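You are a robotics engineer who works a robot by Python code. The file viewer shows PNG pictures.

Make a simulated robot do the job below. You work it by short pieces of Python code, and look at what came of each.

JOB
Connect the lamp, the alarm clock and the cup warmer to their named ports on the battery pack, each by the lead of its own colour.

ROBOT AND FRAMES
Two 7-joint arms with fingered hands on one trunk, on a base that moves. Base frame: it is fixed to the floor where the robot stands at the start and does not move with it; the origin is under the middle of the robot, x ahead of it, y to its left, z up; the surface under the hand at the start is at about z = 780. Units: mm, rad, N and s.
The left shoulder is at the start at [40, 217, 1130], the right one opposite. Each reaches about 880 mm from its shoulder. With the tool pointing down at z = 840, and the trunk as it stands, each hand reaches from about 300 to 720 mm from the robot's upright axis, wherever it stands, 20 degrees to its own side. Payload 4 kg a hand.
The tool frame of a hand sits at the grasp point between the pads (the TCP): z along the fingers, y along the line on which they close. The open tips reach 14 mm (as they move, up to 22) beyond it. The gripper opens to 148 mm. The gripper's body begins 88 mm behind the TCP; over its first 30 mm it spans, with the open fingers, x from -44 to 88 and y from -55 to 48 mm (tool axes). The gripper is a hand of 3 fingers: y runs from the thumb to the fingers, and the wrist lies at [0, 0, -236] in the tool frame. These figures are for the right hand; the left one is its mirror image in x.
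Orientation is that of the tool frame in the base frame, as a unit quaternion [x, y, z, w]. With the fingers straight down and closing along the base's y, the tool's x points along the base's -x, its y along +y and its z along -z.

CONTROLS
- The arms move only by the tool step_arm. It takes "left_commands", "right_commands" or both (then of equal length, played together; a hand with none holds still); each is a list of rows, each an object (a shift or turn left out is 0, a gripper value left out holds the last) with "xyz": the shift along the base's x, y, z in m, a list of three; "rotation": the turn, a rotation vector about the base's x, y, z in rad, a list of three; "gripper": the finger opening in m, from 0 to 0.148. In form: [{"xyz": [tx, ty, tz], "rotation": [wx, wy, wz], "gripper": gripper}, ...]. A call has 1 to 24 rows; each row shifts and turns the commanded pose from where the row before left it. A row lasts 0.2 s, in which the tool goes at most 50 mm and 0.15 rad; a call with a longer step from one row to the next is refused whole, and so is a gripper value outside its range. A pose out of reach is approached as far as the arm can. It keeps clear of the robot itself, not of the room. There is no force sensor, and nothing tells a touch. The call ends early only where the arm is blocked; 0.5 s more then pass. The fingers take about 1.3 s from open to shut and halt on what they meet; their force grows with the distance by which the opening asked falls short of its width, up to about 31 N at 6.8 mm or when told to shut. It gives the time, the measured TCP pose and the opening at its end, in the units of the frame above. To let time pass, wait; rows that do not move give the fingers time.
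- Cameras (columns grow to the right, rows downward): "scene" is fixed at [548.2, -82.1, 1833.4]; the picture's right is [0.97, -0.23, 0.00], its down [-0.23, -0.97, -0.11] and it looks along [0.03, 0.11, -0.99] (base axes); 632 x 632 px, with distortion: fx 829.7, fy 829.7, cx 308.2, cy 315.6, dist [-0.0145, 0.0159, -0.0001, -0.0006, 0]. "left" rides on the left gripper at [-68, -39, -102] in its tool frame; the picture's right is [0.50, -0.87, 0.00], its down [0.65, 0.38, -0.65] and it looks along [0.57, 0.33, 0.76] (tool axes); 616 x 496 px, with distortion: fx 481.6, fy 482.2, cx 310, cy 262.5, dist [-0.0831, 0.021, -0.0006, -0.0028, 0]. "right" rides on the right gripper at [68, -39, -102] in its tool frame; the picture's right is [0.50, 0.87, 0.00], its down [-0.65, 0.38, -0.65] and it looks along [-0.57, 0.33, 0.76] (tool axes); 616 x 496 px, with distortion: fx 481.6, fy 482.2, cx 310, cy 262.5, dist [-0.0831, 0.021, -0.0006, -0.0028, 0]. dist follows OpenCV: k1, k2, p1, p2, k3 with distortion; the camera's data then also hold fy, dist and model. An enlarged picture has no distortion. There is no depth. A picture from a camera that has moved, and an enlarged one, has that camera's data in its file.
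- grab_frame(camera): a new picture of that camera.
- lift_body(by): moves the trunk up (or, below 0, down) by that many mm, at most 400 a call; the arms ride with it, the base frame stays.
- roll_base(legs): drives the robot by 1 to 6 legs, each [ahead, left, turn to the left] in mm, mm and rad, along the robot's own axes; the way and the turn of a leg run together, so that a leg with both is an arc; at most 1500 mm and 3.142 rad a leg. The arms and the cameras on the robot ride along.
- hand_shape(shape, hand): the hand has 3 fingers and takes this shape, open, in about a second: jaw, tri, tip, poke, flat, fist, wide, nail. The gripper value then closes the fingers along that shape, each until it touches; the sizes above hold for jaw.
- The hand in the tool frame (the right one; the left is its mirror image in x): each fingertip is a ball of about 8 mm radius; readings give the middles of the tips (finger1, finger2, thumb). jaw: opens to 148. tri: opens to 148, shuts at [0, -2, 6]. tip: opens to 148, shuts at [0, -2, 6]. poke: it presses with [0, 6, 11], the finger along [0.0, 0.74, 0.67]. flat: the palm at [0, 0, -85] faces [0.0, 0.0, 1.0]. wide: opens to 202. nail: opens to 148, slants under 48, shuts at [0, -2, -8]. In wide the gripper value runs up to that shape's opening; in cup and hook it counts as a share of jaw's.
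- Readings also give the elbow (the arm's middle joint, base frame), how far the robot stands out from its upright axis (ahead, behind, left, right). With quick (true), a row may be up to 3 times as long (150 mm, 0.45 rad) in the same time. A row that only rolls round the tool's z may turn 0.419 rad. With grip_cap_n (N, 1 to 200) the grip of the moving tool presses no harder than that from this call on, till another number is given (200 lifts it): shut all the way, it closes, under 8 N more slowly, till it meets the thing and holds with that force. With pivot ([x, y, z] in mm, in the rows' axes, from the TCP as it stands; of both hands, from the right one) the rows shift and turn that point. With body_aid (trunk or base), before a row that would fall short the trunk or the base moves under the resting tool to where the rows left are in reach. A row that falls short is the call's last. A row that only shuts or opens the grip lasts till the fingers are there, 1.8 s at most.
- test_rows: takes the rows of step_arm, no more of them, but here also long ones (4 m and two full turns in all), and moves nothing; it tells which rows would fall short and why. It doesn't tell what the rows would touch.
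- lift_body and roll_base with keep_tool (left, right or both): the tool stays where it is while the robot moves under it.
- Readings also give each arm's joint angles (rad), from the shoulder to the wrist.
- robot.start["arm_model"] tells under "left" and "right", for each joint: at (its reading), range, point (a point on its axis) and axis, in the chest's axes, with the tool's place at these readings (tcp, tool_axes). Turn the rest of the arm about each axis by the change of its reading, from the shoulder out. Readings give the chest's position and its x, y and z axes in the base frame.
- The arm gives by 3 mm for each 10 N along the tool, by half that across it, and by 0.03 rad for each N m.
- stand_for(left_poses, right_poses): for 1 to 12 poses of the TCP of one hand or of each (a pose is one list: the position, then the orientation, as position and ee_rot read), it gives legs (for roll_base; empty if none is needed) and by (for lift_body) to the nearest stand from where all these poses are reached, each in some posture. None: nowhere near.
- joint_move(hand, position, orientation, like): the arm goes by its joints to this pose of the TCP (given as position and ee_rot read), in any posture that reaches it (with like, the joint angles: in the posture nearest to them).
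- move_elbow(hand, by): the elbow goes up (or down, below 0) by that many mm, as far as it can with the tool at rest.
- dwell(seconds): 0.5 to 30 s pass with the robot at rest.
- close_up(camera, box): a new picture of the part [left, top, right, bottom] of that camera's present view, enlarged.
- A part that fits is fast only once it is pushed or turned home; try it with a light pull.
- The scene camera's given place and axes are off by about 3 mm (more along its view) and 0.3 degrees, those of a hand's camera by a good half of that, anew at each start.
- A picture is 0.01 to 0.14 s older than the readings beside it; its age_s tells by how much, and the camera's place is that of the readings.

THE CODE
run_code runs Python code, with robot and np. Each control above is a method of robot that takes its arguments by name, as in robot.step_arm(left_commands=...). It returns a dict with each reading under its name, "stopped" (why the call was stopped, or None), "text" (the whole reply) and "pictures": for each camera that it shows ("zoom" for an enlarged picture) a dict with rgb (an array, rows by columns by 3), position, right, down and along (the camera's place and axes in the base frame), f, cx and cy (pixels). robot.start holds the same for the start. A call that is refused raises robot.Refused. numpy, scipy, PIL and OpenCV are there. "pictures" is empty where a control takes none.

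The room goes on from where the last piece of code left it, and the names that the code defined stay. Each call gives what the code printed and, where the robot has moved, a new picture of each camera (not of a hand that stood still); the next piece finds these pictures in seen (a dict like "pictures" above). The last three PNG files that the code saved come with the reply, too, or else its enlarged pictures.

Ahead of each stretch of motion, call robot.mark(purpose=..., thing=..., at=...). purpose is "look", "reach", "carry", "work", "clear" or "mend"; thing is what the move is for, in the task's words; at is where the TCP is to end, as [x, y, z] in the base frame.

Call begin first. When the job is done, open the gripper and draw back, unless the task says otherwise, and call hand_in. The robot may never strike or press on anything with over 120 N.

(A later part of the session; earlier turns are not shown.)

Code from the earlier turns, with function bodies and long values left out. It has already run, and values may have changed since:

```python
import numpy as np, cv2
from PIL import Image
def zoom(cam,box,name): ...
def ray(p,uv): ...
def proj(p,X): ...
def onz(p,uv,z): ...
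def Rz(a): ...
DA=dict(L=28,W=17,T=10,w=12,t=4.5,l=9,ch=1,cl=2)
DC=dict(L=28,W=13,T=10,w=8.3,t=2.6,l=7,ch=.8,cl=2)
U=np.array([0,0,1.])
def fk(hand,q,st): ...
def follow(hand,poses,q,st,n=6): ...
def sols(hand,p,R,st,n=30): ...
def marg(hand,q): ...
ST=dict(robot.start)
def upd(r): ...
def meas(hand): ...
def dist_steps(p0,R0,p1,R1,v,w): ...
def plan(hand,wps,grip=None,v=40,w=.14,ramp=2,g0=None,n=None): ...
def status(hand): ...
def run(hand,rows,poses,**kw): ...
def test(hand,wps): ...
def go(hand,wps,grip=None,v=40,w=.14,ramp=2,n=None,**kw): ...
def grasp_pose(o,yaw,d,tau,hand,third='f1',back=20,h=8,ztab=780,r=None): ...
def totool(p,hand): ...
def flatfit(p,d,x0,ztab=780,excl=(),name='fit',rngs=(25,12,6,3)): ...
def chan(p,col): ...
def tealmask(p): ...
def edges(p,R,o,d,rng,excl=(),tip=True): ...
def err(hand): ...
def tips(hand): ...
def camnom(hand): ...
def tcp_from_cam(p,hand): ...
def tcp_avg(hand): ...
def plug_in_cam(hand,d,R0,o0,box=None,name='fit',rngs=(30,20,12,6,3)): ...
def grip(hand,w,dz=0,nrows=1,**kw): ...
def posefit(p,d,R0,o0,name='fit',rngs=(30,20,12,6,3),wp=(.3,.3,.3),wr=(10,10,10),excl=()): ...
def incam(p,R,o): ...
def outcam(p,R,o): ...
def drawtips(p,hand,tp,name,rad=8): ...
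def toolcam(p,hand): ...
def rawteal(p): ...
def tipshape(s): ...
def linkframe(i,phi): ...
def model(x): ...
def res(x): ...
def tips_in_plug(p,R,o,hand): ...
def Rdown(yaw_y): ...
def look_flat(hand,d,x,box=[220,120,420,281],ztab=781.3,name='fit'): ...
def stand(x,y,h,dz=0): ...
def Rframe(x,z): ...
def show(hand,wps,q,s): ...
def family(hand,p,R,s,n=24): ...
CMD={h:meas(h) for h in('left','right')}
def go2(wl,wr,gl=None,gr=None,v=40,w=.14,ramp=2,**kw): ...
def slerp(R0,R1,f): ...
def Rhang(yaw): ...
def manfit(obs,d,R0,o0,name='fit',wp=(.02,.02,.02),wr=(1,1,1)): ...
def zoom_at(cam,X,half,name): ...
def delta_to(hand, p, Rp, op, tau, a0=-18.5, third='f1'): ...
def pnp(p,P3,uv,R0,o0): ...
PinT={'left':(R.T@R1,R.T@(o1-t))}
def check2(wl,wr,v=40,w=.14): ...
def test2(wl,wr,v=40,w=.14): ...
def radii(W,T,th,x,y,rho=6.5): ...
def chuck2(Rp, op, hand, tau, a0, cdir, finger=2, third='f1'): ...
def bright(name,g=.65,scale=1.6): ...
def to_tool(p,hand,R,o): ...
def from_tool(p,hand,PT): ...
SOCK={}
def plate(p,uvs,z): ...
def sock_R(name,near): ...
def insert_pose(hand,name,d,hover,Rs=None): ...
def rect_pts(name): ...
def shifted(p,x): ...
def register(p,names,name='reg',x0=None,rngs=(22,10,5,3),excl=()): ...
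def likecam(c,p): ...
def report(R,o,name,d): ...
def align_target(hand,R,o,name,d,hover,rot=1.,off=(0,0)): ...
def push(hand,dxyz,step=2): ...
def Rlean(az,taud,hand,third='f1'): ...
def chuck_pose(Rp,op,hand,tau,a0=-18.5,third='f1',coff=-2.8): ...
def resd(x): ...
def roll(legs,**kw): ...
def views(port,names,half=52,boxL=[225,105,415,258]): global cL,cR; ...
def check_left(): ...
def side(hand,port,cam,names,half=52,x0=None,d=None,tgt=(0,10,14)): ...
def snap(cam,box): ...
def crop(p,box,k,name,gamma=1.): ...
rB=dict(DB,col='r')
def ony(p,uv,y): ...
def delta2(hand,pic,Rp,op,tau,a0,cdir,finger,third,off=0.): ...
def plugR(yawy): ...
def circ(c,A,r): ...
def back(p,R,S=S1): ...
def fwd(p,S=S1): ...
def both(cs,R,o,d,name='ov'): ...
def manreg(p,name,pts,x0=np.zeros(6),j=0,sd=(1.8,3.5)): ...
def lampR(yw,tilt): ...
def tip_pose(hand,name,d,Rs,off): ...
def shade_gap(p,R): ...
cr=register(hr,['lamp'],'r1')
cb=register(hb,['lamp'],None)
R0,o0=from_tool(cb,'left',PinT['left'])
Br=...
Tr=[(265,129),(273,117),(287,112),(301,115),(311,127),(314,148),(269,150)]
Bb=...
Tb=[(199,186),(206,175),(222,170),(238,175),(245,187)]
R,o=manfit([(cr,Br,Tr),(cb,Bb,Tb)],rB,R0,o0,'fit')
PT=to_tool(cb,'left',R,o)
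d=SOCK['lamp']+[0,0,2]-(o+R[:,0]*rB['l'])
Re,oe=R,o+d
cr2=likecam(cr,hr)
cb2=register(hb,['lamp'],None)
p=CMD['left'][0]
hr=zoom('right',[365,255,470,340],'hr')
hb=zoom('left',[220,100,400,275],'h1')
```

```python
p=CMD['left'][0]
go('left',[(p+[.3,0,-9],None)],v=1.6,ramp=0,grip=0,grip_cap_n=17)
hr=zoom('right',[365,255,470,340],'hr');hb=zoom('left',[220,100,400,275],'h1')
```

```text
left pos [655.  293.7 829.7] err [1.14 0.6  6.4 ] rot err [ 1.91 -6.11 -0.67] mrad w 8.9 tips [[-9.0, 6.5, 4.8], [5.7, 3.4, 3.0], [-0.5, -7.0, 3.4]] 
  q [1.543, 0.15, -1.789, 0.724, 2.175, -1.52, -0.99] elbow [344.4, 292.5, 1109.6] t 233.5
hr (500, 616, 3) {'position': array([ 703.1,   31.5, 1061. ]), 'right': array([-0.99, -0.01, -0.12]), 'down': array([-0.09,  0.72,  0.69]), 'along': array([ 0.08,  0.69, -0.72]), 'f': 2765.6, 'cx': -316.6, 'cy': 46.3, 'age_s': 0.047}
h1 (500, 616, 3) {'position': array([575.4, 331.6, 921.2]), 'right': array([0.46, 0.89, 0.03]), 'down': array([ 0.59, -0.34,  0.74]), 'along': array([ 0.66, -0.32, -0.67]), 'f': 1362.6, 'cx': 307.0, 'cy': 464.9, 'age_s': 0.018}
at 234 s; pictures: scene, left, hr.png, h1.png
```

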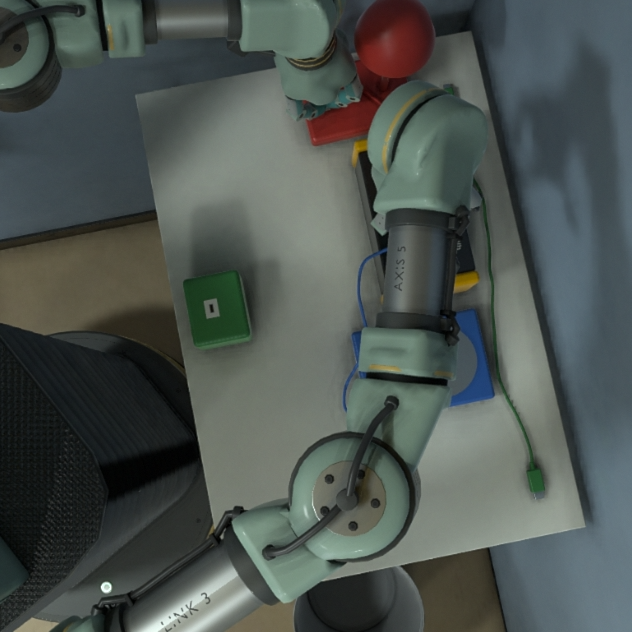

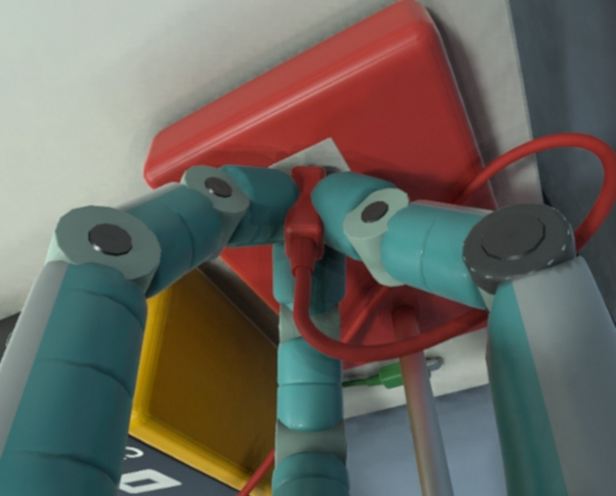

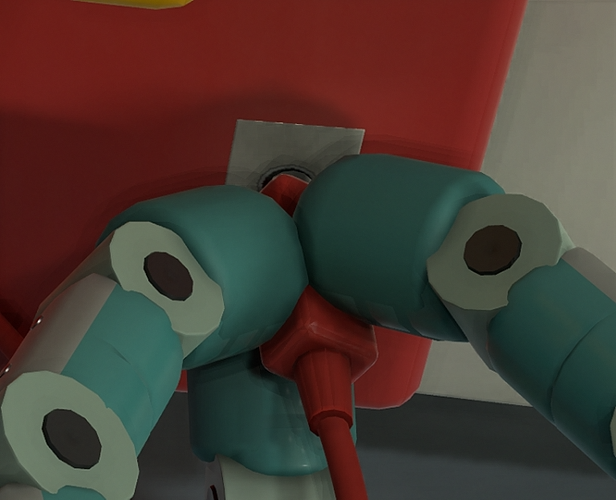

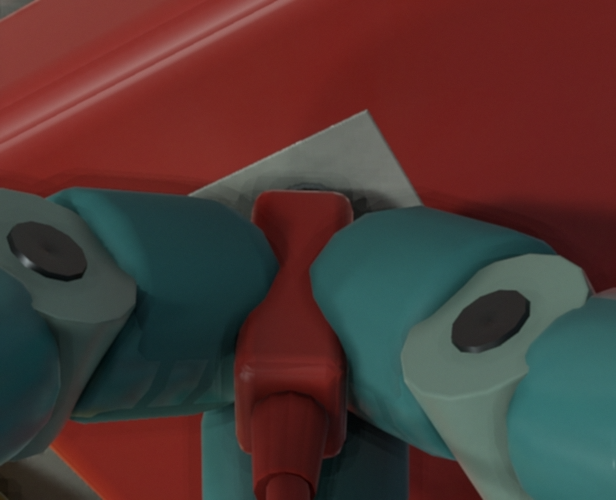

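```python
cr3=manreg(hr,'lamp',[(250,120.5),(300,124),(350,128),(363,140),(361,152),(235,135),(231,160),(227,180)],x0=[.7,2.4,-.9,-2,-.9,-2.6],sd=(1,2))
cb3=manreg(hb,'lamp',[(200,190),(260,161),(320,132),(355,115),(375,125),(395,160),(415,195)],x0=[0,.5,-.8,.5,.9,-1.2],sd=(1,2))
Br=[(280,173.5),(288,173.5),(305,180),(270,181),(260,192),(260,352),(266,368),(290,379),(378,350),(376,362),(356,380),(374,330)]
Bb=[(253,202),(261,192),(275,191),(305,192),(338,193.5),(348,199),(351,212),(348,380),(346,410),(343,445),(332,458),(248,456),(237,445),(234,400),(236,362)]
R2,o2=manfit([(cr3,Br,[]),(cb3,Bb,[])],rB,Re,oe+[0,0,-9],'fit')
print('tip-socket',o2+R2[:,0]*rB['l']-SOCK['lamp'],'axis',R2[:,0],'front',o2-SOCK['lamp'])
```

```text
manreg [ 0.76  2.68 -0.41 -1.25 -0.7  -3.03] 0.6651722289230657
manreg [-0.73  1.32 -1.43  1.21  1.45 -1.32] 0.637510624707405
o [652.81 295.67 808.21] axis [ 0.07  0.04 -1.  ] c [-0.48 -0.87 -0.07] yaw c deg -119.0 rms 0.93 sd [0.07 0.09 0.09 1.26 0.4  0.55]
tip-socket [ 0.08  0.04 -5.73] axis [ 0.07  0.04 -1.  ] front [-0.58 -0.32  3.74]
at 234 s; pictures: fit.png
```

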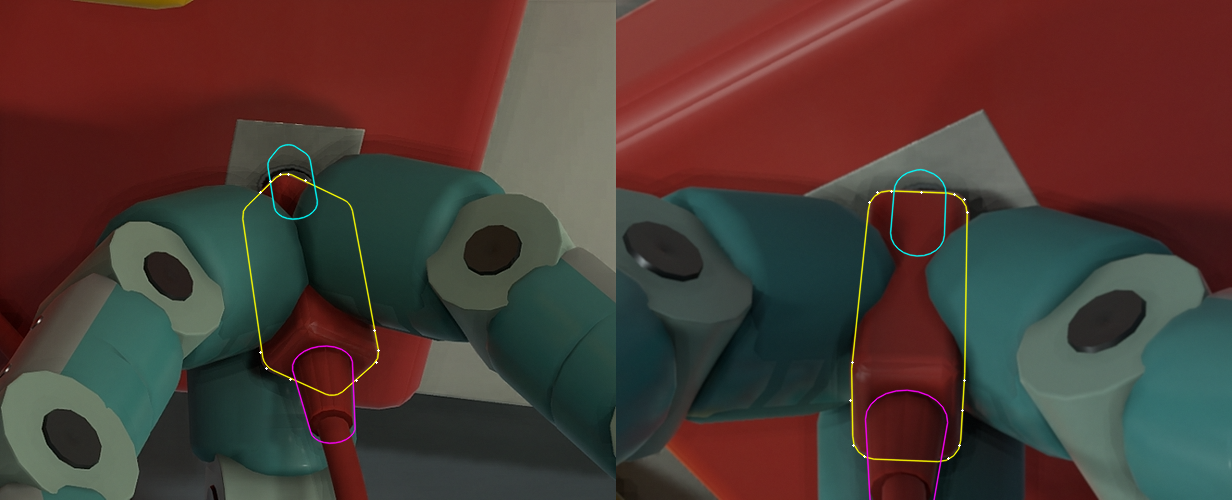

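```python
p=CMD['left'][0]
go('left',[(p+[.6,.8,-1.5],None),(p+[.6,.8,-5],None)],v=1.3,ramp=0,grip=0,grip_cap_n=22)
hr=zoom('right',[365,255,470,340],'hr');hb=zoom('left',[220,100,400,275],'h1');g=zoom('right',[300,380,470,496],'g')
```

```text
left pos [655.2 293.6 826.2] err [ 0.74 -0.3   7.9 ] rot err [ 0.03 -6.18 -2.78] mrad w 9.3 tips [[-8.3, 7.0, 5.0], [5.6, 4.1, 1.9], [0.5, -7.0, 3.6]] 
  q [1.534, 0.141, -1.784, 0.703, 2.171, -1.518, -1.004] elbow [344.6, 291.6, 1104.6] t 235.1
hr (500, 616, 3) {'position': array([ 703. ,   31.2, 1061.1]), 'right': array([-0.99, -0.01, -0.12]), 'down': array([-0.09,  0.72,  0.69]), 'along': array([ 0.08,  0.69, -0.72]), 'f': 2765.6, 'cx': -316.6, 'cy': 46.3, 'age_s': 0.029}
h1 (500, 616, 3) {'position': array([574.4, 331.5, 917.4]), 'right': array([0.46, 0.89, 0.03]), 'down': array([ 0.59, -0.33,  0.74]), 'along': array([ 0.67, -0.32, -0.67]), 'f': 1362.6, 'cx': 307.0, 'cy': 464.9, 'age_s': 0.033}
g (500, 616, 3) {'position': array([ 703. ,   31.2, 1061.1]), 'right': array([-0.99, -0.01, -0.12]), 'down': array([-0.09,  0.72,  0.69]), 'along': array([ 0.08,  0.69, -0.72]), 'f': 1690.7, 'cx': 34.8, 'cy': -379.2, 'age_s': 0.029}
at 235 s; pictures: scene, left, hr.png, h1.png, g.png
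```

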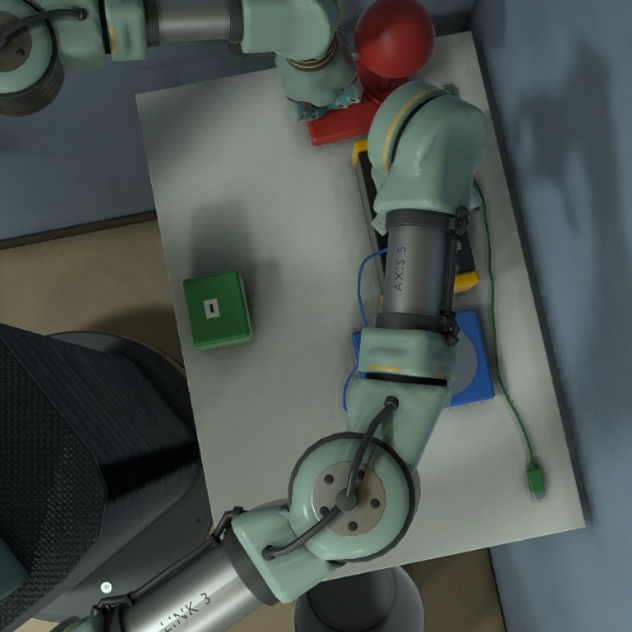

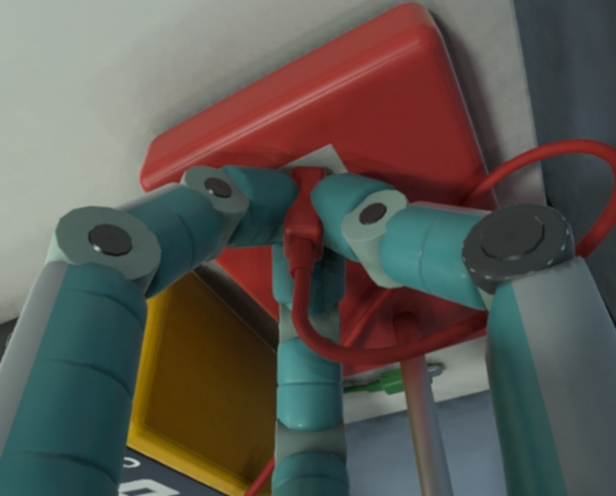

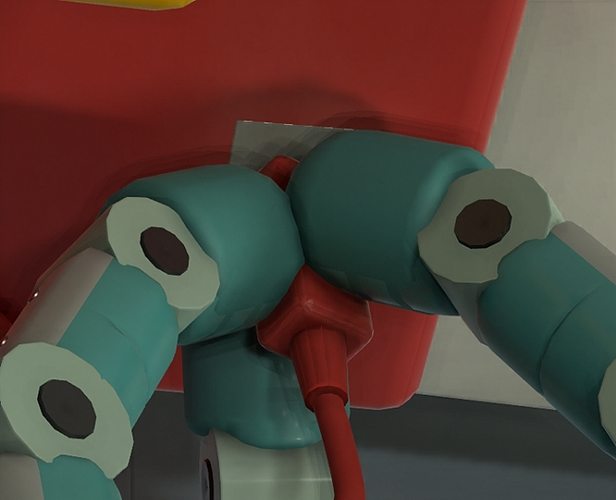

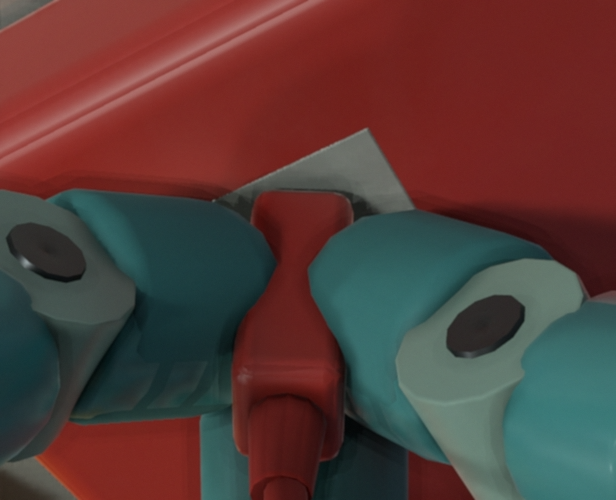

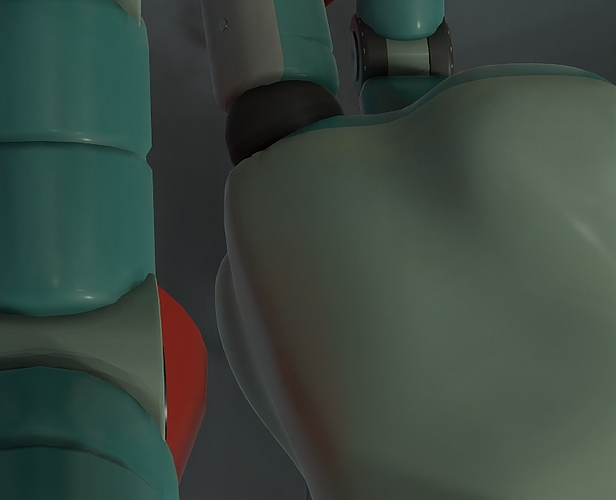

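```python
cr3=manreg(hr,'lamp',[(250,121.5),(300,125),(330,127),(235,135),(232,155)],x0=[.76,2.9,-.4,-1.25,-.7,-3],sd=(.7,1.5))
cb3=manreg(hb,'lamp',[(225,198),(270,175),(320,151),(355,133),(375,143),(395,177),(410,203)],x0=[0,.9,-1,.9,1.2,-1.2],sd=(1,2))
Br=[(277,156.5),(286,156),(297,161),(268,163),(259,171),(257,330),(262,346),(287,357),(372,328),(370,340),(352,358),(369,310)]
Bb=[(252,202),(260,192),(275,191),(305,192),(338,193.5),(348,199),(352,212),(346,380),(344,415),(341,448),(330,460),(246,458),(235,447),(232,400),(234,362)]
R2,o2=manfit([(cr3,Br,[]),(cb3,Bb,[])],rB,R2,o2+[0,0,-3],'fit')
print('tip-socket',o2+R2[:,0]*rB['l']-SOCK['lamp'],'axis',R2[:,0],'front',o2-SOCK['lamp'])
```

```text
manreg [ 0.8   2.81 -0.5  -1.48 -0.7  -3.13] 0.6176519160968532
manreg [ 0.17  1.6  -1.05  1.84  1.16 -1.9 ] 1.899381827784022
o [652.96 295.91 804.81] axis [ 0.06  0.06 -1.  ] c [-0.48 -0.88 -0.08] yaw c deg -118.5 rms 1.01 sd [0.07 0.09 0.1  1.2  0.45 0.57]
tip-socket [ 0.12  0.47 -9.12] axis [ 0.06  0.06 -1.  ] front [-0.43 -0.08  0.34]
at 235 s; pictures: fit.png
```

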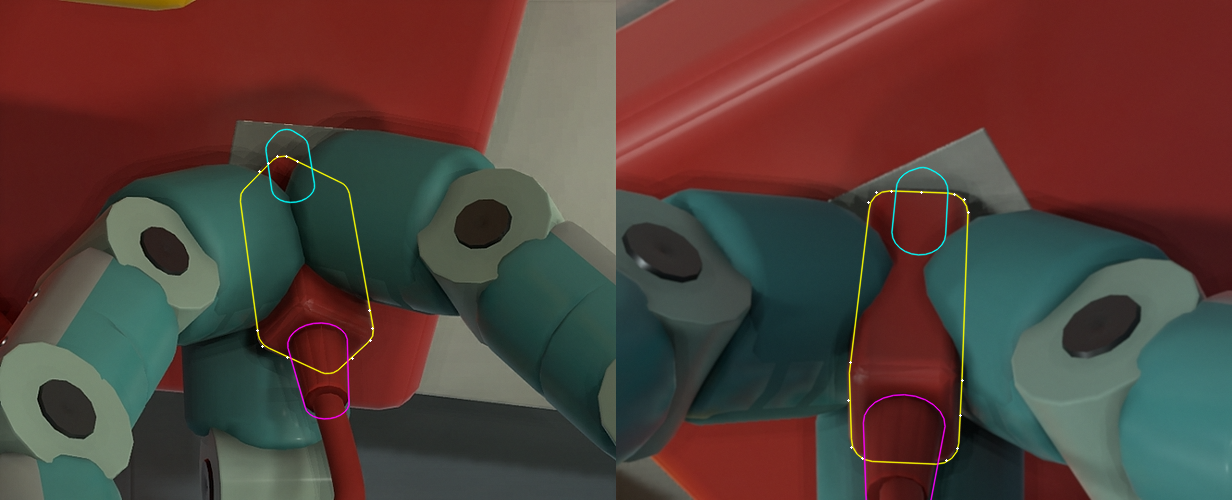

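```python
a0=hr;b0_=hb
push('left',np.array([0,0,-2.]),step=1)
a1=robot.close_up(camera='right',box=[365,255,470,340])['pictures']['zoom'];b1=robot.close_up(camera='left',box=[220,100,400,275])['pictures']['zoom']
robot.mark(purpose='work',thing='light pull on red round plug',at=[float(x) for x in CMD['left'][0]+[0,0,11]])
push('left',np.array([0,0,11]),step=2.2)
a2=robot.close_up(camera='right',box=[365,255,470,340])['pictures']['zoom'];b2=robot.close_up(camera='left',box=[220,100,400,275])['pictures']['zoom']
Image.fromarray(np.vstack([np.hstack([x['rgb'][100:430,160:460] for x in(a0,a1,a2)]),np.hstack([x['rgb'][100:330,160:460] for x in(b0_,b1,b2)])])).save('cmp.png')
```

```text
left pos [655.3 293.7 825.8] err [ 0.84 -0.2   9.5 ] rot err [ 0.03 -6.18 -2.78] mrad w 9.6 tips [[-8.4, 7.6, 3.8], [4.2, 4.3, 2.0], [0.5, -7.0, 3.6]] 
  q [1.532, 0.141, -1.782, 0.7, 2.169, -1.517, -1.005] elbow [348.1, 293.2, 1104.3] t 236.0
left pos [655.7 294.9 826.6] err [ 1.24  1.   -0.7 ] rot err [-0.14  1.81 -2.88] mrad w 9.0 tips [[-6.4, 7.9, 4.0], [3.8, 3.3, 2.0], [0.0, -6.7, 3.9]] 
  q [1.538, 0.148, -1.782, 0.721, 2.168, -1.524, -0.99] elbow [346.9, 294.4, 1109.8] t 237.7
at 238 s; pictures: scene, cmp.png
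```

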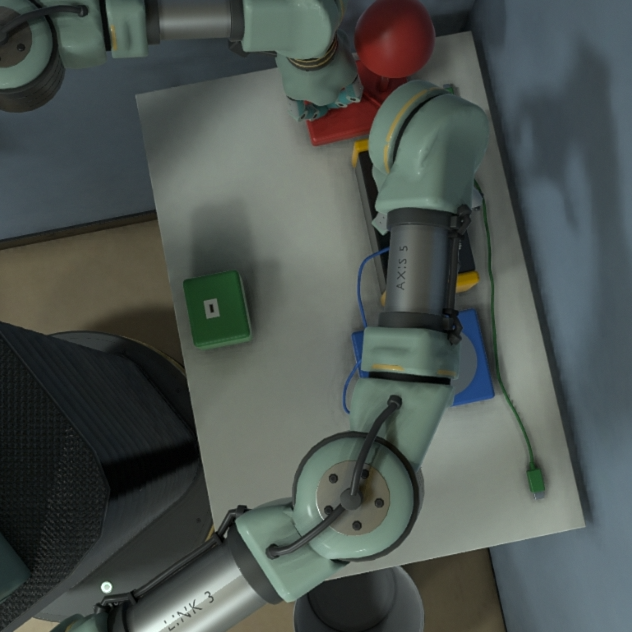

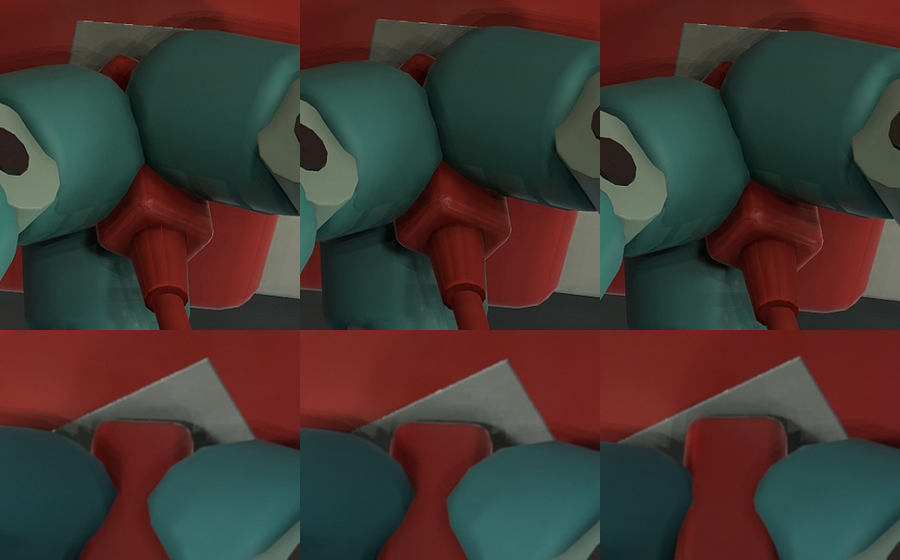

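```python
Image.fromarray(a2['rgb']).save('a2.png');Image.fromarray(b2['rgb']).save('b2.png')
```

```text
at 238 s; pictures: a2.png, b2.png
```

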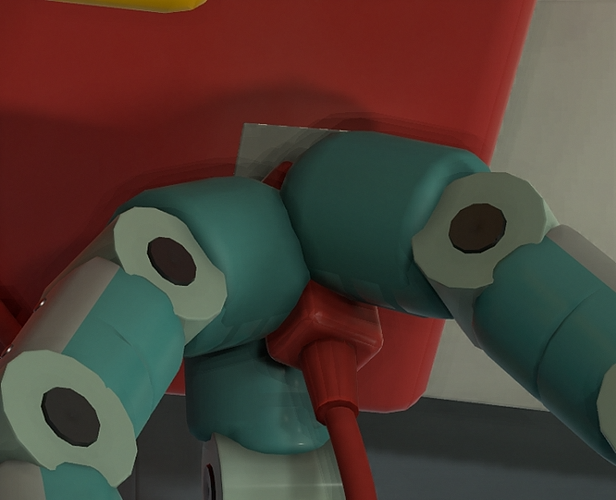

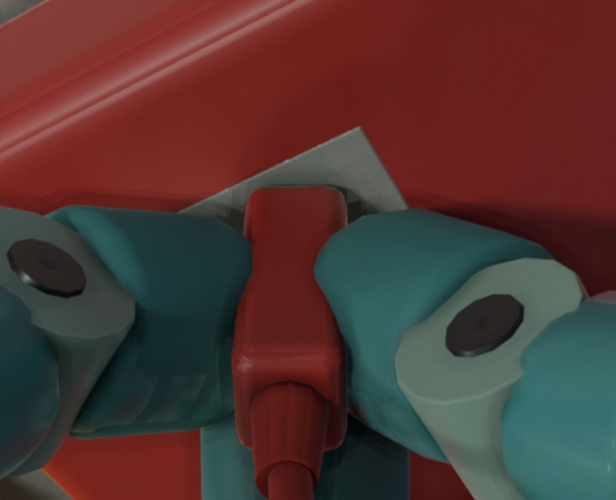

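```python
cr3=manreg(a2,'lamp',[(260,124),(300,127),(335,130),(243,135),(238,160)],x0=[.76,2.4,-.9,-1.25,-.7,-3],sd=(1,2))
cb3=manreg(b2,'lamp',[(195,205),(240,183),(300,154.5),(350,131),(368,142),(388,176),(403,202)],x0=[0,.9,-1,.9,1.2,-1.2],sd=(1,2))
Br=[(285,161),(278,167),(266,179),(266,343),(272,359),(295,370),(382,341),(380,353),(361,371),(378,312)]
Bb=[(247,200),(255,189),(270,187),(300,187.5),(332,188),(343,194),(347,208),(245,228),(348,370),(346,405),(343,436),(333,448),(247,447),(236,436),(233,395),(233,355)]
R3,o3=manfit([(cr3,Br,[]),(cb3,Bb,[])],rB,R2,o2,'fit')
print('tip-socket',o3+R3[:,0]*rB['l']-SOCK['lamp'],'axis',R3[:,0],'front',o3-SOCK['lamp'])
```

```text
manreg [ 0.96  2.54 -0.8  -1.   -0.87 -3.24] 0.14364977655242608
manreg [ 0.39 -0.24 -0.48  0.57  0.89 -1.82] 0.7730331230160115
o [652.91 296.12 804.87] axis [ 0.08  0.01 -1.  ] c [-0.47 -0.88 -0.05] yaw c deg -118.3 rms 1.34 sd [0.09 0.09 0.12 1.74 0.54 0.7 ]
tip-socket [ 0.27  0.24 -9.07] axis [ 0.08  0.01 -1.  ] front [-0.48  0.13  0.4 ]
at 238 s; pictures: fit.png
```

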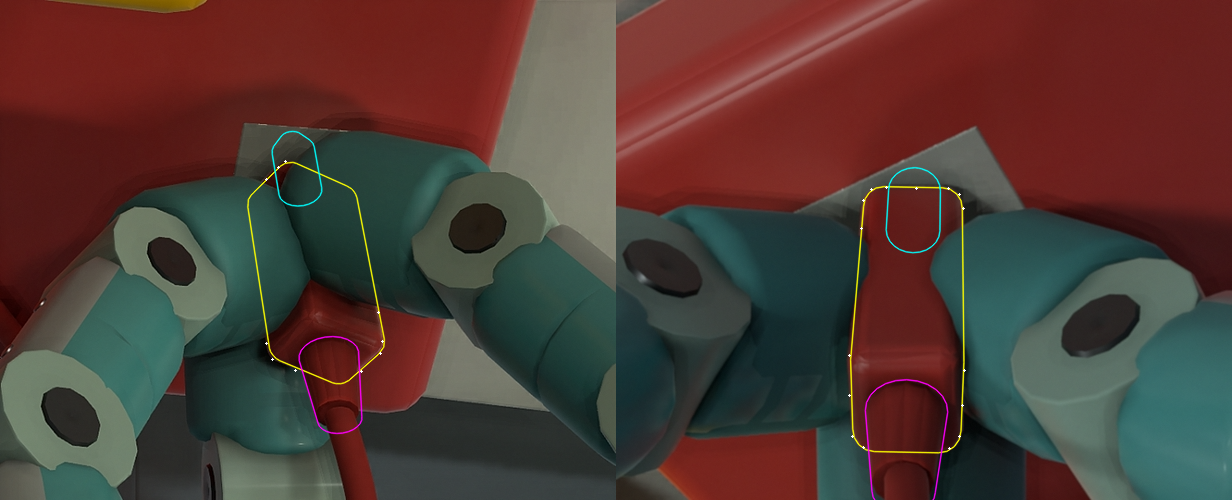

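```python
p,Rl=CMD['left']
wl=[(p+[-20,-12,10],Rl),(p+[-30,-32,40],Rl),(np.array([618,215,925]),Rl)]
show('left',wl,np.array(ST['left_joint angles']),ST);print([round(shade_gap(*w),1) for w in wl])
robot.mark(purpose='clear',thing='red round plug',at=[618.,215.,925.])
grip('left',42,dz=-1)
go('left',wl,v=14,ramp=1)
hr=zoom('right',[180,30,500,360],'hr')
```

```text
[634.46 281.9  837.3 ] q [ 1.57  0.22 -1.81  0.92  2.15 -1.5  -0.87] e 0.0 elbow [ 333.74  317.66 1118.78] marg 0.62
   [624.46 261.9  867.3 ] q [ 1.64  0.25 -1.82  1.06  2.18 -1.53 -0.76] e 0.0 elbow [ 327.43  325.89 1143.16] marg 0.65
   [618 215 925] q [ 1.76  0.22 -1.83  1.18  2.27 -1.59 -0.6 ] e 0.0 elbow [ 329.47  315.04 1186.3 ] marg 0.59
[np.float64(22.7), np.float64(28.8), np.float64(54.4)]
left pos [655.3 295.2 825.1] err [ 0.84  1.3  -1.2 ] rot err [ 1.85  1.85 -2.77] mrad w 42.2 tips [[-24.9, 15.1, 6.3], [25.6, 15.4, 5.6], [-0.5, -28.5, 6.4]] 
  q [1.538, 0.154, -1.782, 0.731, 2.164, -1.52, -0.986] elbow [345.9, 296.3, 1105.4] t 239.4
left pos [617.9 217.3 923.5] err [-0.1  2.3 -1.5] rot err [-0.26  1.83 -0.88] mrad w 42.6 tips [[-24.9, 15.1, 6.3], [25.6, 15.4, 5.6], [-0.5, -28.5, 6.4]] 
  q [1.765, 0.232, -1.829, 1.211, 2.255, -1.58, -0.583] elbow [325.3, 319.5, 1188.8] t 242.8
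hr (500, 616, 3) {'position': array([ 704.1,   32.2, 1060.2]), 'right': array([-0.99, -0.01, -0.12]), 'down': array([-0.09,  0.72,  0.69]), 'along': array([ 0.08,  0.69, -0.72]), 'f': 710.6, 'cx': 260.3, 'cy': 353.9, 'age_s': 0.038}
at 243 s; pictures: scene, left, hr.png
```

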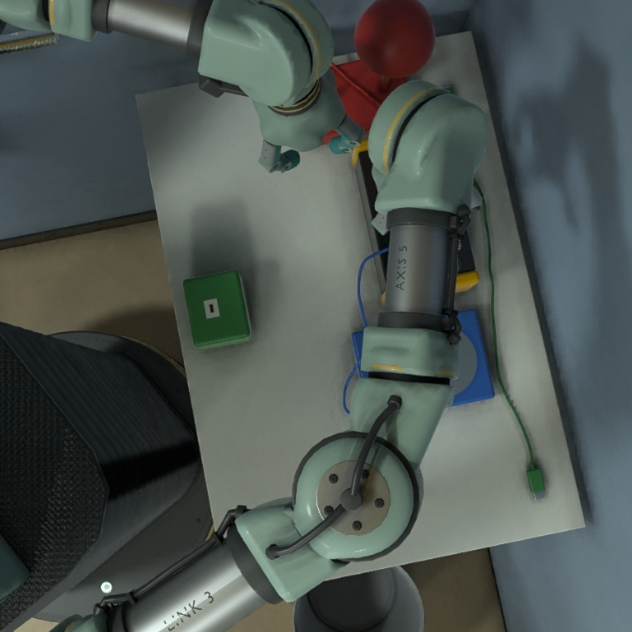

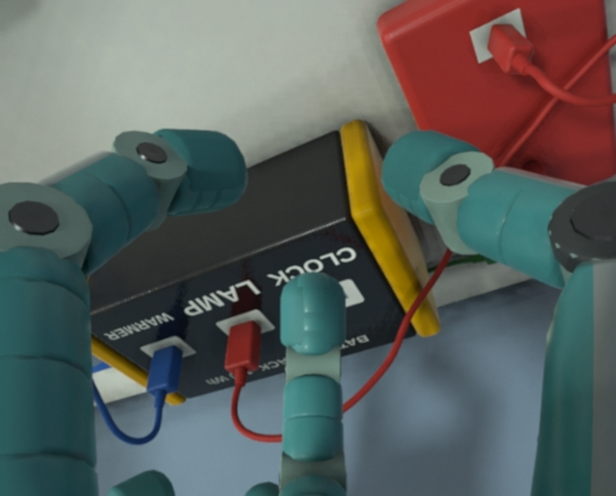

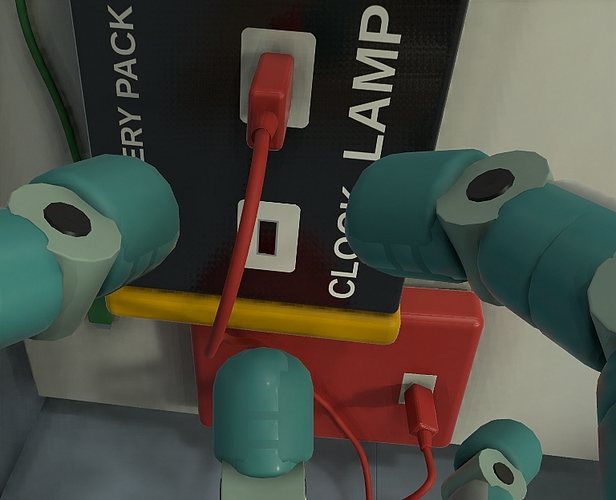

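```python
pl=seen['left'] if 'left' in seen else robot.grab_frame(camera='left')['pictures']['left']
cr=shifted(hr,np.array([.8,2.8,-1.5,-1,-.7,-1.5]))
for uv in[(240,378),(234,410),(245,432),(275,439),(345,408),(385,365),(410,315),(430,283),(445,258),(500,163),(560,92)]:
    r=np.array(ray(pl,uv)).reshape(-1)[-3:];c=np.array(pl['position']);out=[]
    for x in(700,720,730,740,750,760):
        X=c+r*(x-c[0])/r[0];out.append((x,int(X[1]),int(X[2]),*np.round(proj(cr,X)[0]).astype(int)))
    print(uv,[tuple(int(v) for v in t) for t in out])
zoom('right',[230,200,380,320],'g')
```

```text
(240, 378) [(700, 137, 904, 347, 230), (720, 122, 890, 276, 147), (730, 115, 883, 240, 106), (740, 108, 877, 205, 65), (750, 101, 870, 171, 25), (760, 93, 863, 136, -15)]
(234, 410) [(700, 135, 919, 346, 259), (720, 120, 907, 268, 173), (730, 113, 902, 230, 130), (740, 105, 896, 191, 86), (750, 98, 890, 152, 43), (760, 91, 884, 113, 0)]
(245, 432) [(700, 141, 931, 342, 311), (720, 127, 920, 262, 230), (730, 120, 915, 222, 189), (740, 113, 910, 181, 147), (750, 106, 905, 141, 106), (760, 100, 900, 100, 64)]
(275, 439) [(700, 156, 937, 335, 375), (720, 144, 927, 258, 304), (730, 138, 923, 219, 269), (740, 132, 918, 180, 233), (750, 126, 913, 142, 198), (760, 120, 908, 103, 163)]
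(345, 408) [(700, 187, 932, 327, 441), (720, 179, 921, 260, 387), (730, 175, 916, 227, 361), (740, 171, 911, 195, 335), (750, 167, 906, 163, 310), (760, 163, 901, 132, 285)]
(385, 365) [(700, 206, 918, 325, 445), (720, 200, 906, 265, 398), (730, 197, 900, 236, 375), (740, 194, 894, 208, 353), (750, 191, 888, 181, 332), (760, 188, 882, 154, 311)]
(410, 315) [(700, 220, 899, 325, 427), (720, 215, 885, 271, 383), (730, 213, 877, 246, 362), (740, 211, 870, 221, 342), (750, 209, 863, 197, 323), (760, 207, 856, 174, 304)]
(430, 283) [(700, 231, 886, 324, 421), (720, 228, 871, 274, 380), (730, 227, 863, 251, 360), (740, 225, 855, 228, 342), (750, 224, 847, 207, 324), (760, 222, 839, 186, 306)]
(445, 258) [(700, 240, 876, 324, 416), (720, 238, 859, 277, 377), (730, 237, 850, 255, 358), (740, 236, 842, 234, 340), (750, 235, 833, 213, 323), (760, 235, 825, 194, 307)]
(500, 163) [(700, 277, 832, 324, 398), (720, 280, 809, 285, 365), (730, 282, 798, 267, 350), (740, 283, 787, 250, 335), (750, 285, 775, 235, 322), (760, 286, 764, 220, 309)]
(560, 92) [(700, 319, 798, 321, 405), (720, 327, 772, 288, 377), (730, 331, 758, 273, 364), (740, 335, 745, 259, 352), (750, 339, 732, 246, 341), (760, 343, 718, 233, 330)]
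g (500, 616, 3) {'position': array([ 704.1,   32.2, 1060.2]), 'right': array([-0.99, -0.01, -0.12]), 'down': array([-0.09,  0.72,  0.69]), 'along': array([ 0.08,  0.69, -0.72]), 'f': 1971.6, 'cx': 327.9, 'cy': 260.4, 'age_s': 0.038}
at 243 s; pictures: g.png
```

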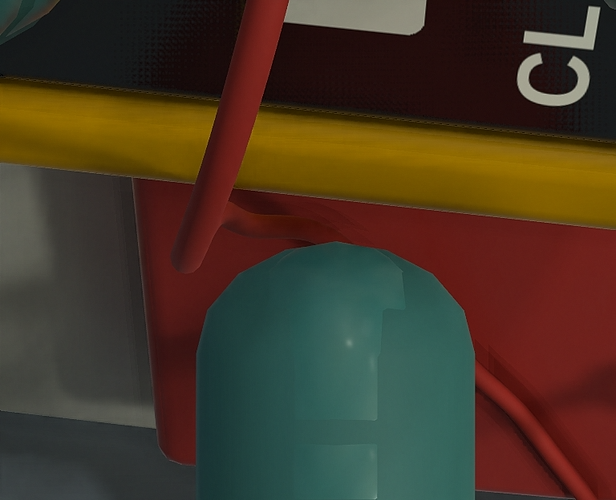

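```python
gA=dict(DA,col='g');gC=dict(DC,col='g')
s2=zoom('scene',[490,435,580,525],'s2')
xG=flatfit(s2,gA,[804,-245,-1.57,780],ztab=780,name='fit');print(xG)
s3=zoom('scene',[440,440,632,632],'s3')
ps=robot.grab_frame(camera='scene')['pictures']['scene']
print('table far corners',onz(ps,(470,32),780),onz(ps,(585,527),780))
for uv in[(490,552),(497,590),(505,628)]:print(uv,onz(ps,uv,0))
```

```text
s2 (632, 632, 3) {'position': array([ 548.2,  -82.1, 1833.4]), 'right': array([ 0.97, -0.23,  0.  ]), 'down': array([-0.23, -0.97, -0.11]), 'along': array([ 0.03,  0.11, -0.99]), 'f': 5794.6, 'cx': -1271.6, 'cy': -834.5, 'age_s': 0.021}
fit [ 803.96 -245.08   -1.6   779.63] med res 0.5838138420605219 n 119
[ 803.96 -245.08   -1.6   779.63]
s3 (632, 632, 3) {'position': array([ 548.2,  -82.1, 1833.4]), 'right': array([ 0.97, -0.23,  0.  ]), 'down': array([-0.23, -0.97, -0.11]), 'along': array([ 0.03,  0.11, -0.99]), 'f': 2714.5, 'cx': -431.6, 'cy': -407.2, 'age_s': 0.021}
table far corners [871.61 356.22 780.  ] [ 851.04 -301.39  780.  ]
(490, 552) [ 861.37 -467.89    0.  ]
(497, 590) [ 856.18 -548.54    0.  ]
(505, 628) [ 853.12 -628.94    0.  ]
at 243 s; pictures: s2.png, fit.png, s3.png
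```

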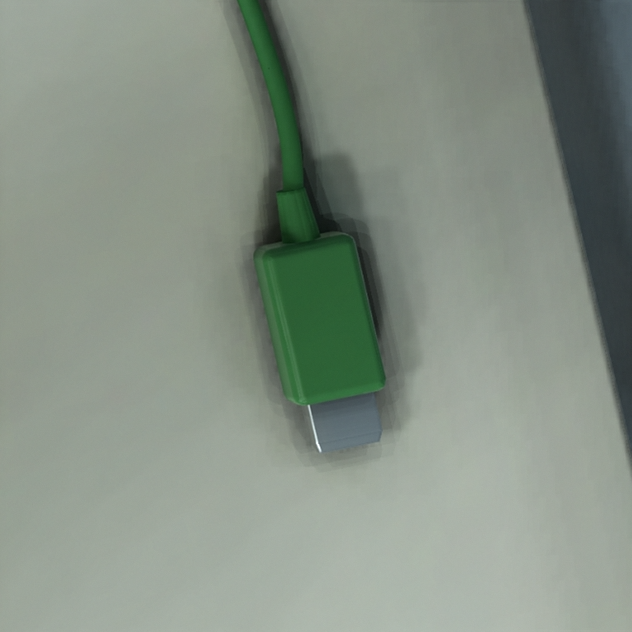

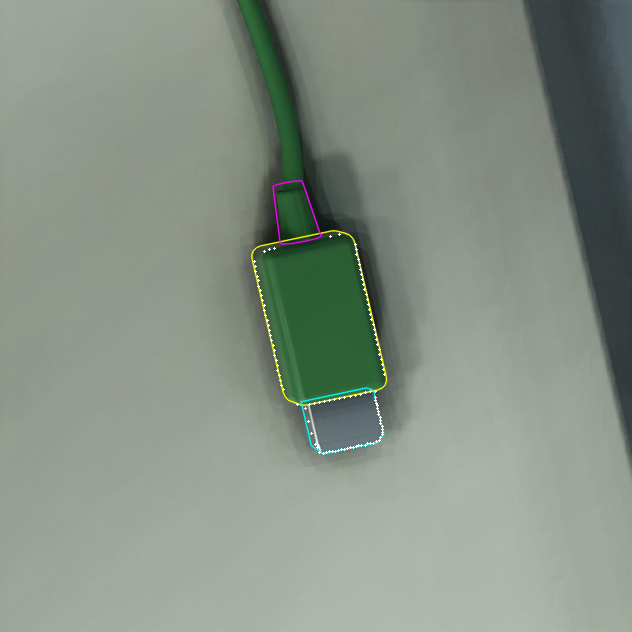

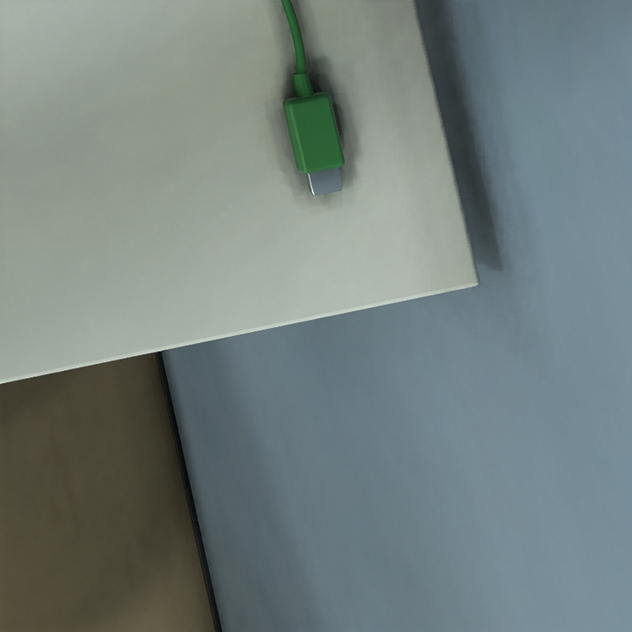

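```python
ctr=np.array([xG[0],xG[1]])-14*np.array([np.cos(xG[2]),np.sin(xG[2])])
Rp=Rdown(xG[2]-np.pi/2);pp=np.r_[ctr,0]+6.5*Rp[:,1]+[-2,-4,0];print(pp)
qr=np.array(ST['right_joint angles']);ql=np.array(ST['left_joint angles'])
p,Rr=CMD['right']
RU=Rframe(U,[np.cos(.05),np.sin(.05),0])
w1=[(np.array([722,20,975]),slerp(Rr,Rp,.25)),(np.array([745,-170,915]),slerp(Rr,Rp,.85)),(np.array([750,-225,855]),Rp)]
w2=[(pp+[0,0,803],Rp),(pp+[0,0,777],Rp),(pp+[0,10,900],Rp),(np.array([795,-200,1130]),slerp(Rp,RU,.55)),(np.array([780,-190,1350]),RU),(np.array([670,-180,1347]),RU)]
show('right',w1+w2,qr,ST)
RL=Rlean(155,63,'left')
wl=[(np.array([590,100,945]),slerp(CMD['left'][1],RL,.3)),(np.array([575,-40,930]),slerp(CMD['left'][1],RL,.7)),(np.array([605,-160,860]),RL),(np.array([668,-178,845]),RL)]
show('left',wl,ql,ST)
```

```text
[ 795.81 -234.93    0.  ]
   [722  20 975] q [ 1.78  0.45 -1.7   1.23 -2.03  1.85  1.04] e 0.0 elbow [ 584.95 -243.5  1195.97] marg 0.83
   [ 745 -170  915] q [ 1.75  0.87 -1.8   1.44 -2.    1.78  0.57] e 0.0 elbow [ 571.75 -393.93 1167.88] marg 0.77
   [ 750 -225  855] q [ 1.65  0.96 -1.82  1.43 -2.    1.66  0.45] e 0.0 elbow [ 561.6  -425.66 1138.66] marg 0.74
   [ 795.81 -234.93  803.  ] q [ 1.52  0.86 -1.81  1.12 -1.94  1.56  0.29] e 0.0 elbow [ 574.5  -390.75 1108.03] marg 0.76
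   [ 795.81 -234.93  777.  ] q [ 1.46  0.84 -1.8   1.09 -1.93  1.51  0.3 ] e 0.0 elbow [ 574.92 -385.8  1093.38] marg 0.77
   [ 795.81 -224.93  900.  ] q [ 1.73  0.86 -1.85  1.17 -1.96  1.76  0.23] e 0.0 elbow [ 573.19 -391.93 1160.47] marg 0.72
   [ 795 -200 1130] q [ 2.33  0.75 -2.22  1.83 -2.6   1.91  0.07] e 0.0 elbow [ 525.47 -386.7  1309.87] marg 0.26
   [ 780 -190 1350] q [ 2.86  0.78 -2.56  2.04 -2.86  1.38 -0.19] e 0.0 elbow [ 425.67 -452.69 1381.19] marg 0.0
   [ 670 -180 1347] q [ 2.97  0.79 -2.4   2.35 -2.85  1.76 -0.3 ] e 0.0 elbow [ 398.38 -465.15 1392.06] marg 0.0
   [590 100 945] q [ 1.82  0.17 -1.78  1.53  2.1  -1.47 -0.51] e 0.0 elbow [ 334.27  298.09 1210.19] marg 0.57
   [575 -40 930] q [ 1.77 -0.03 -1.73  1.68  1.83 -1.38 -0.53] e 0.0 elbow [ 369.69  232.42 1195.76] marg 0.37
   [ 605 -160  860] q [ 1.57 -0.31 -1.77  1.42  1.57 -1.27 -0.78] e 0.0 elbow [ 396.83  136.21 1122.58] marg 0.09
   [ 668 -178  845] q [ 1.37 -0.4  -1.57  1.08  1.47 -1.33 -1.08] e 0.1 elbow [ 391.93   99.77 1062.67] marg 0.0
at 243 s; pictures: none, as the robot has not moved
```

```python
def RT(az,el):
    el=np.radians(el);return Rframe(U,[np.cos(el)*np.cos(az),np.cos(el)*np.sin(az),-np.sin(el)])
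q0=follow('right',w1+w2[:3],qr,ST,6)[-1][0]
for az in(0,.3,.6):
  for el in(20,40):
    R=RT(az,el)
    o_=follow('right',[(np.array([795,-200,1130]),slerp(Rp,R,.6)),(np.array([785,-150,1345]),R),(np.array([715,-45,1385]),R)],q0,ST,8)
    print(az,el,[(round(marg('right',q),2),round(e,2)) for q,e,_ in o_],o_[-1][0],o_[-1][2])
for azl in(155,175,195):
    RL=Rlean(azl,63,'left')
    o_=follow('left',[(np.array([600,100,960]),slerp(CMD['left'][1],RL,.5)),(np.array([630,-20,930]),RL),(np.array([705,-45,895]),RL)],ql,ST,8)
    print(azl,[(round(marg('left',q),2),round(e,2)) for q,e,_ in o_],o_[-1][0],o_[-1][2])
```

```text
0 20 [(np.float64(0.41), np.float64(0.0)), (np.float64(0.34), np.float64(0.0)), (np.float64(0.31), np.float64(0.0))] [ 2.65  0.44 -2.06  1.63 -2.39  1.77 -0.65] [ 439.55 -315.97 1423.84]
0 40 [(np.float64(0.49), np.float64(0.0)), (np.float64(0.39), np.float64(0.0)), (np.float64(0.36), np.float64(0.0))] [ 2.61  0.36 -2.    1.23 -2.11  1.91 -1.05] [ 442.76 -283.76 1423.91]
0.3 20 [(np.float64(0.39), np.float64(0.0)), (np.float64(0.41), np.float64(0.0)), (np.float64(0.36), np.float64(0.0))] [ 2.61  0.64 -1.92  1.73 -2.32  1.54 -0.78] [ 463.64 -376.38 1389.54]
0.3 40 [(np.float64(0.55), np.float64(0.0)), (np.float64(0.43), np.float64(0.0)), (np.float64(0.39), np.float64(0.0))] [ 2.58  0.51 -1.87  1.33 -2.03  1.76 -1.22] [ 461.55 -330.82 1404.22]
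0.6 20 [(np.float64(0.42), np.float64(0.0)), (np.float64(0.52), np.float64(0.0)), (np.float64(0.45), np.float64(0.0))] [ 2.51  0.8  -1.77  1.73 -2.13  1.31 -1.02] [ 484.25 -418.62 1347.25]
0.6 40 [(np.float64(0.62), np.float64(0.0)), (np.float64(0.5), np.float64(0.0)), (np.float64(0.45), np.float64(0.0))] [ 2.52  0.62 -1.76  1.32 -1.89  1.66 -1.48] [ 479.44 -361.49 1379.72]
155 [(np.float64(0.6), np.float64(0.0)), (np.float64(0.41), np.float64(0.0)), (np.float64(0.2), np.float64(0.0))] [ 1.54 -0.2  -1.61  1.06  1.74 -1.28 -1.34] [ 391.43  176.5  1116.8 ]
175 [(np.float64(0.56), np.float64(0.0)), (np.float64(0.33), np.float64(0.0)), (np.float64(0.14), np.float64(0.0))] [ 1.62 -0.27 -1.74  1.07  1.71 -1.31 -0.85] [ 395.04  153.03 1139.11]
195 [(np.float64(0.52), np.float64(0.0)), (np.float64(0.22), np.float64(0.0)), (np.float64(0.02), np.float64(0.0))] [ 1.68 -0.38 -1.86  0.97  1.79 -1.38 -0.46] [ 396.86  110.83 1155.11]
at 243 s; pictures: none, as the robot has not moved
```

```python
robot.mark(purpose='reach',thing='green lead, large plug',at=[float(pp[0]),float(pp[1]),777.])
p,Rr=CMD['right']
w1=[(np.array([718,50,985]),slerp(Rr,Rp,.15)),(np.array([740,-150,920]),slerp(Rr,Rp,.85)),(np.array([748,-228,850]),Rp)]
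if test('right',w1+[(pp+[0,0,803],Rp),(pp+[0,0,776],Rp)]):
    go('right',w1,v=35)
    upd(robot.hand_shape(shape='nail',hand='right'))
    rows,poses=plan('right',[(pp+[-30,2,835],Rp),(pp+[0,0,803],Rp)],38,40,.14,2,n=9)
    for i,r_ in enumerate(rows):
        r_.pop('gripper',None)
        if i<4:r_['gripper']=[110,75,50,38][i]/1000
    run('right',rows,poses)
    upd(robot.dwell(seconds=.5));status('right')
    x=look_flat('right',gA,xG+[0,-3,0,0],box=[200,105,420,282]);print(x)
```

```text
every row is in reach
right pos [ 746.8 -228.8  850.5] err [-1.2 -0.8  0.5] rot err [ 5.66 -0.07 -0.78] mrad w 35.5 tips [[21.8, 13.2, 6.3], [-20.2, 13.5, 5.1], [0.1, -25.3, 5.7]] 
  q [1.651, 0.99, -1.819, 1.478, -2.011, 1.66, 0.469] elbow [555.5, -435.1, 1139.3] t 246.8
right pos [ 794.7 -235.1  803.9] err [-1.11 -0.17  0.9 ] rot err [ 5.66 -0.07  2.05] mrad w 28.7 tips [[11.4, 5.8, -15.0], [-11.0, 5.3, -15.6], [-0.1, -21.9, -9.3]] 
  q [1.534, 0.885, -1.803, 1.176, -1.951, 1.564, 0.314] elbow [571.9, -398.2, 1111.9] t 250.3
right pos [ 794.3 -235.2  804.2] err [-1.51 -0.27  1.2 ] rot err [ 5.66 -0.07 -0.78] mrad w 36.8 tips [[23.2, 12.7, -7.8], [-23.5, 12.5, -7.7], [-0.1, -27.0, -7.3]] 
  q [1.534, 0.885, -1.803, 1.175, -1.951, 1.564, 0.312] elbow [571.9, -398.2, 1111.9] t 250.9
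fit [ 803.79 -246.01   -1.6   780.98] med res 0.3099634357251091 n 178
[[ 11.14 -21.71  25.81]
 [-35.56 -21.78  25.95]
 [-12.38  17.85  25.43]]
[ 803.79 -246.01   -1.6   780.98]
at 251 s; pictures: scene, right, fit.png
```

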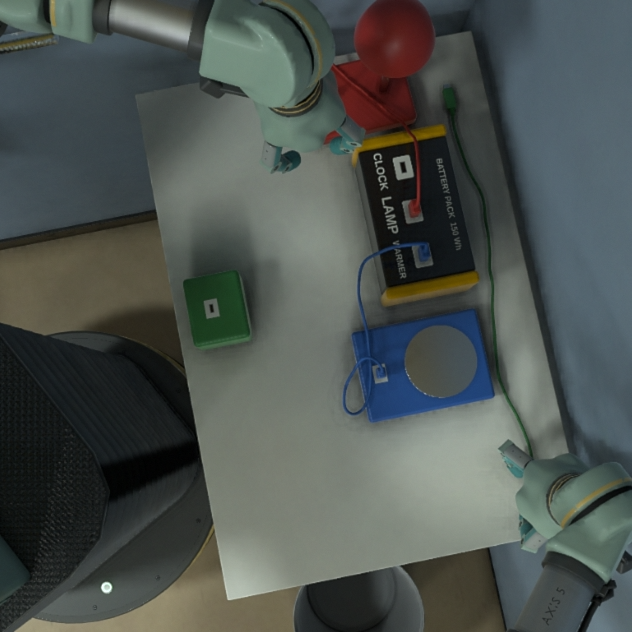

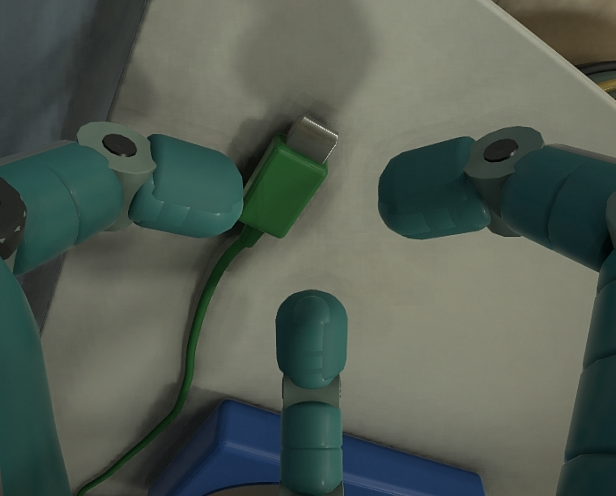

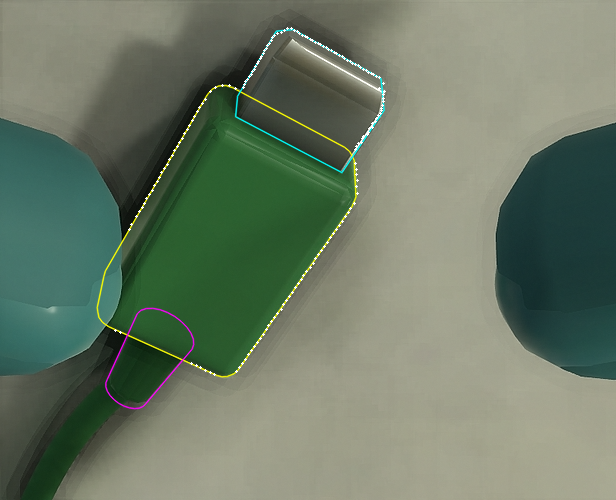

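```python
Rpl=Rz(x[2]);d=Rpl@np.array([-2.5,3.2,0])
pt=CMD['right'][0]+d;pt[2]=776.0
go('right',[(pt+[0,0,14],Rp),(pt,Rp)],v=10,ramp=1)
grip('right',0,grip_cap_n=5);upd(robot.dwell(seconds=.5));status('right')
robot.mark(purpose='carry',thing='green lead, lifted so that its other plug hangs',at=[715.,-45.,1400.])
go('right',[(pt+[0,3,32],Rp)],v=8,ramp=0)
g=zoom('right',[200,100,440,293],'g')
```

```text
right pos [ 796.4 -231.7  779.8] err [-2.68  0.82  3.8 ] rot err [  4.05 -15.61   2.05] mrad w 37.3 tips [[23.2, 12.7, -7.8], [-23.5, 12.5, -7.7], [0.1, -26.0, -8.8]] 
  q [1.477, 0.862, -1.789, 1.141, -1.95, 1.501, 0.332] elbow [571.9, -391.5, 1097.8] t 252.3
right pos [ 799.2 -232.9  779.1] err [ 0.12 -0.38  3.1 ] rot err [ 7.05 -1.5   2.05] mrad w 23.2 tips [[16.1, 10.8, -7.1], [-15.5, 9.0, -7.6], [0.7, -19.4, -7.9]] 
  q [1.477, 0.855, -1.789, 1.121, -1.939, 1.515, 0.309] elbow [574.6, -389.5, 1093.6] t 253.3
right pos [ 798.5 -233.1  778.4] err [-0.58 -0.58  2.4 ] rot err [ 4.23 -1.47  2.05] mrad w 23.1 tips [[14.4, 8.9, -9.1], [-14.4, 9.1, -10.6], [0.0, -19.8, -9.0]] 
  q [1.475, 0.853, -1.789, 1.119, -1.939, 1.511, 0.311] elbow [575.4, -391.2, 1092.5] t 253.8
right pos [ 798.  -230.1  808.7] err [-1.08 -0.58  0.7 ] rot err [4.26 1.36 2.05] mrad w 21.8 tips [[14.4, 8.9, -9.1], [-14.2, 7.9, -9.1], [0.4, -20.5, -7.5]] 
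  q [1.541, 0.867, -1.801, 1.155, -1.951, 1.578, 0.304] elbow [574.8, -393.6, 1111.6] t 255.4
g (500, 616, 3) {'position': array([ 835.1, -297.9,  911. ]), 'right': array([-0.88, -0.48, -0.  ]), 'down': array([-0.36,  0.66,  0.66]), 'along': array([-0.31,  0.58, -0.75]), 'f': 1218.4, 'cx': 280.8, 'cy': 420.0, 'age_s': 0.041}
at 255 s; pictures: scene, right, g.png
```

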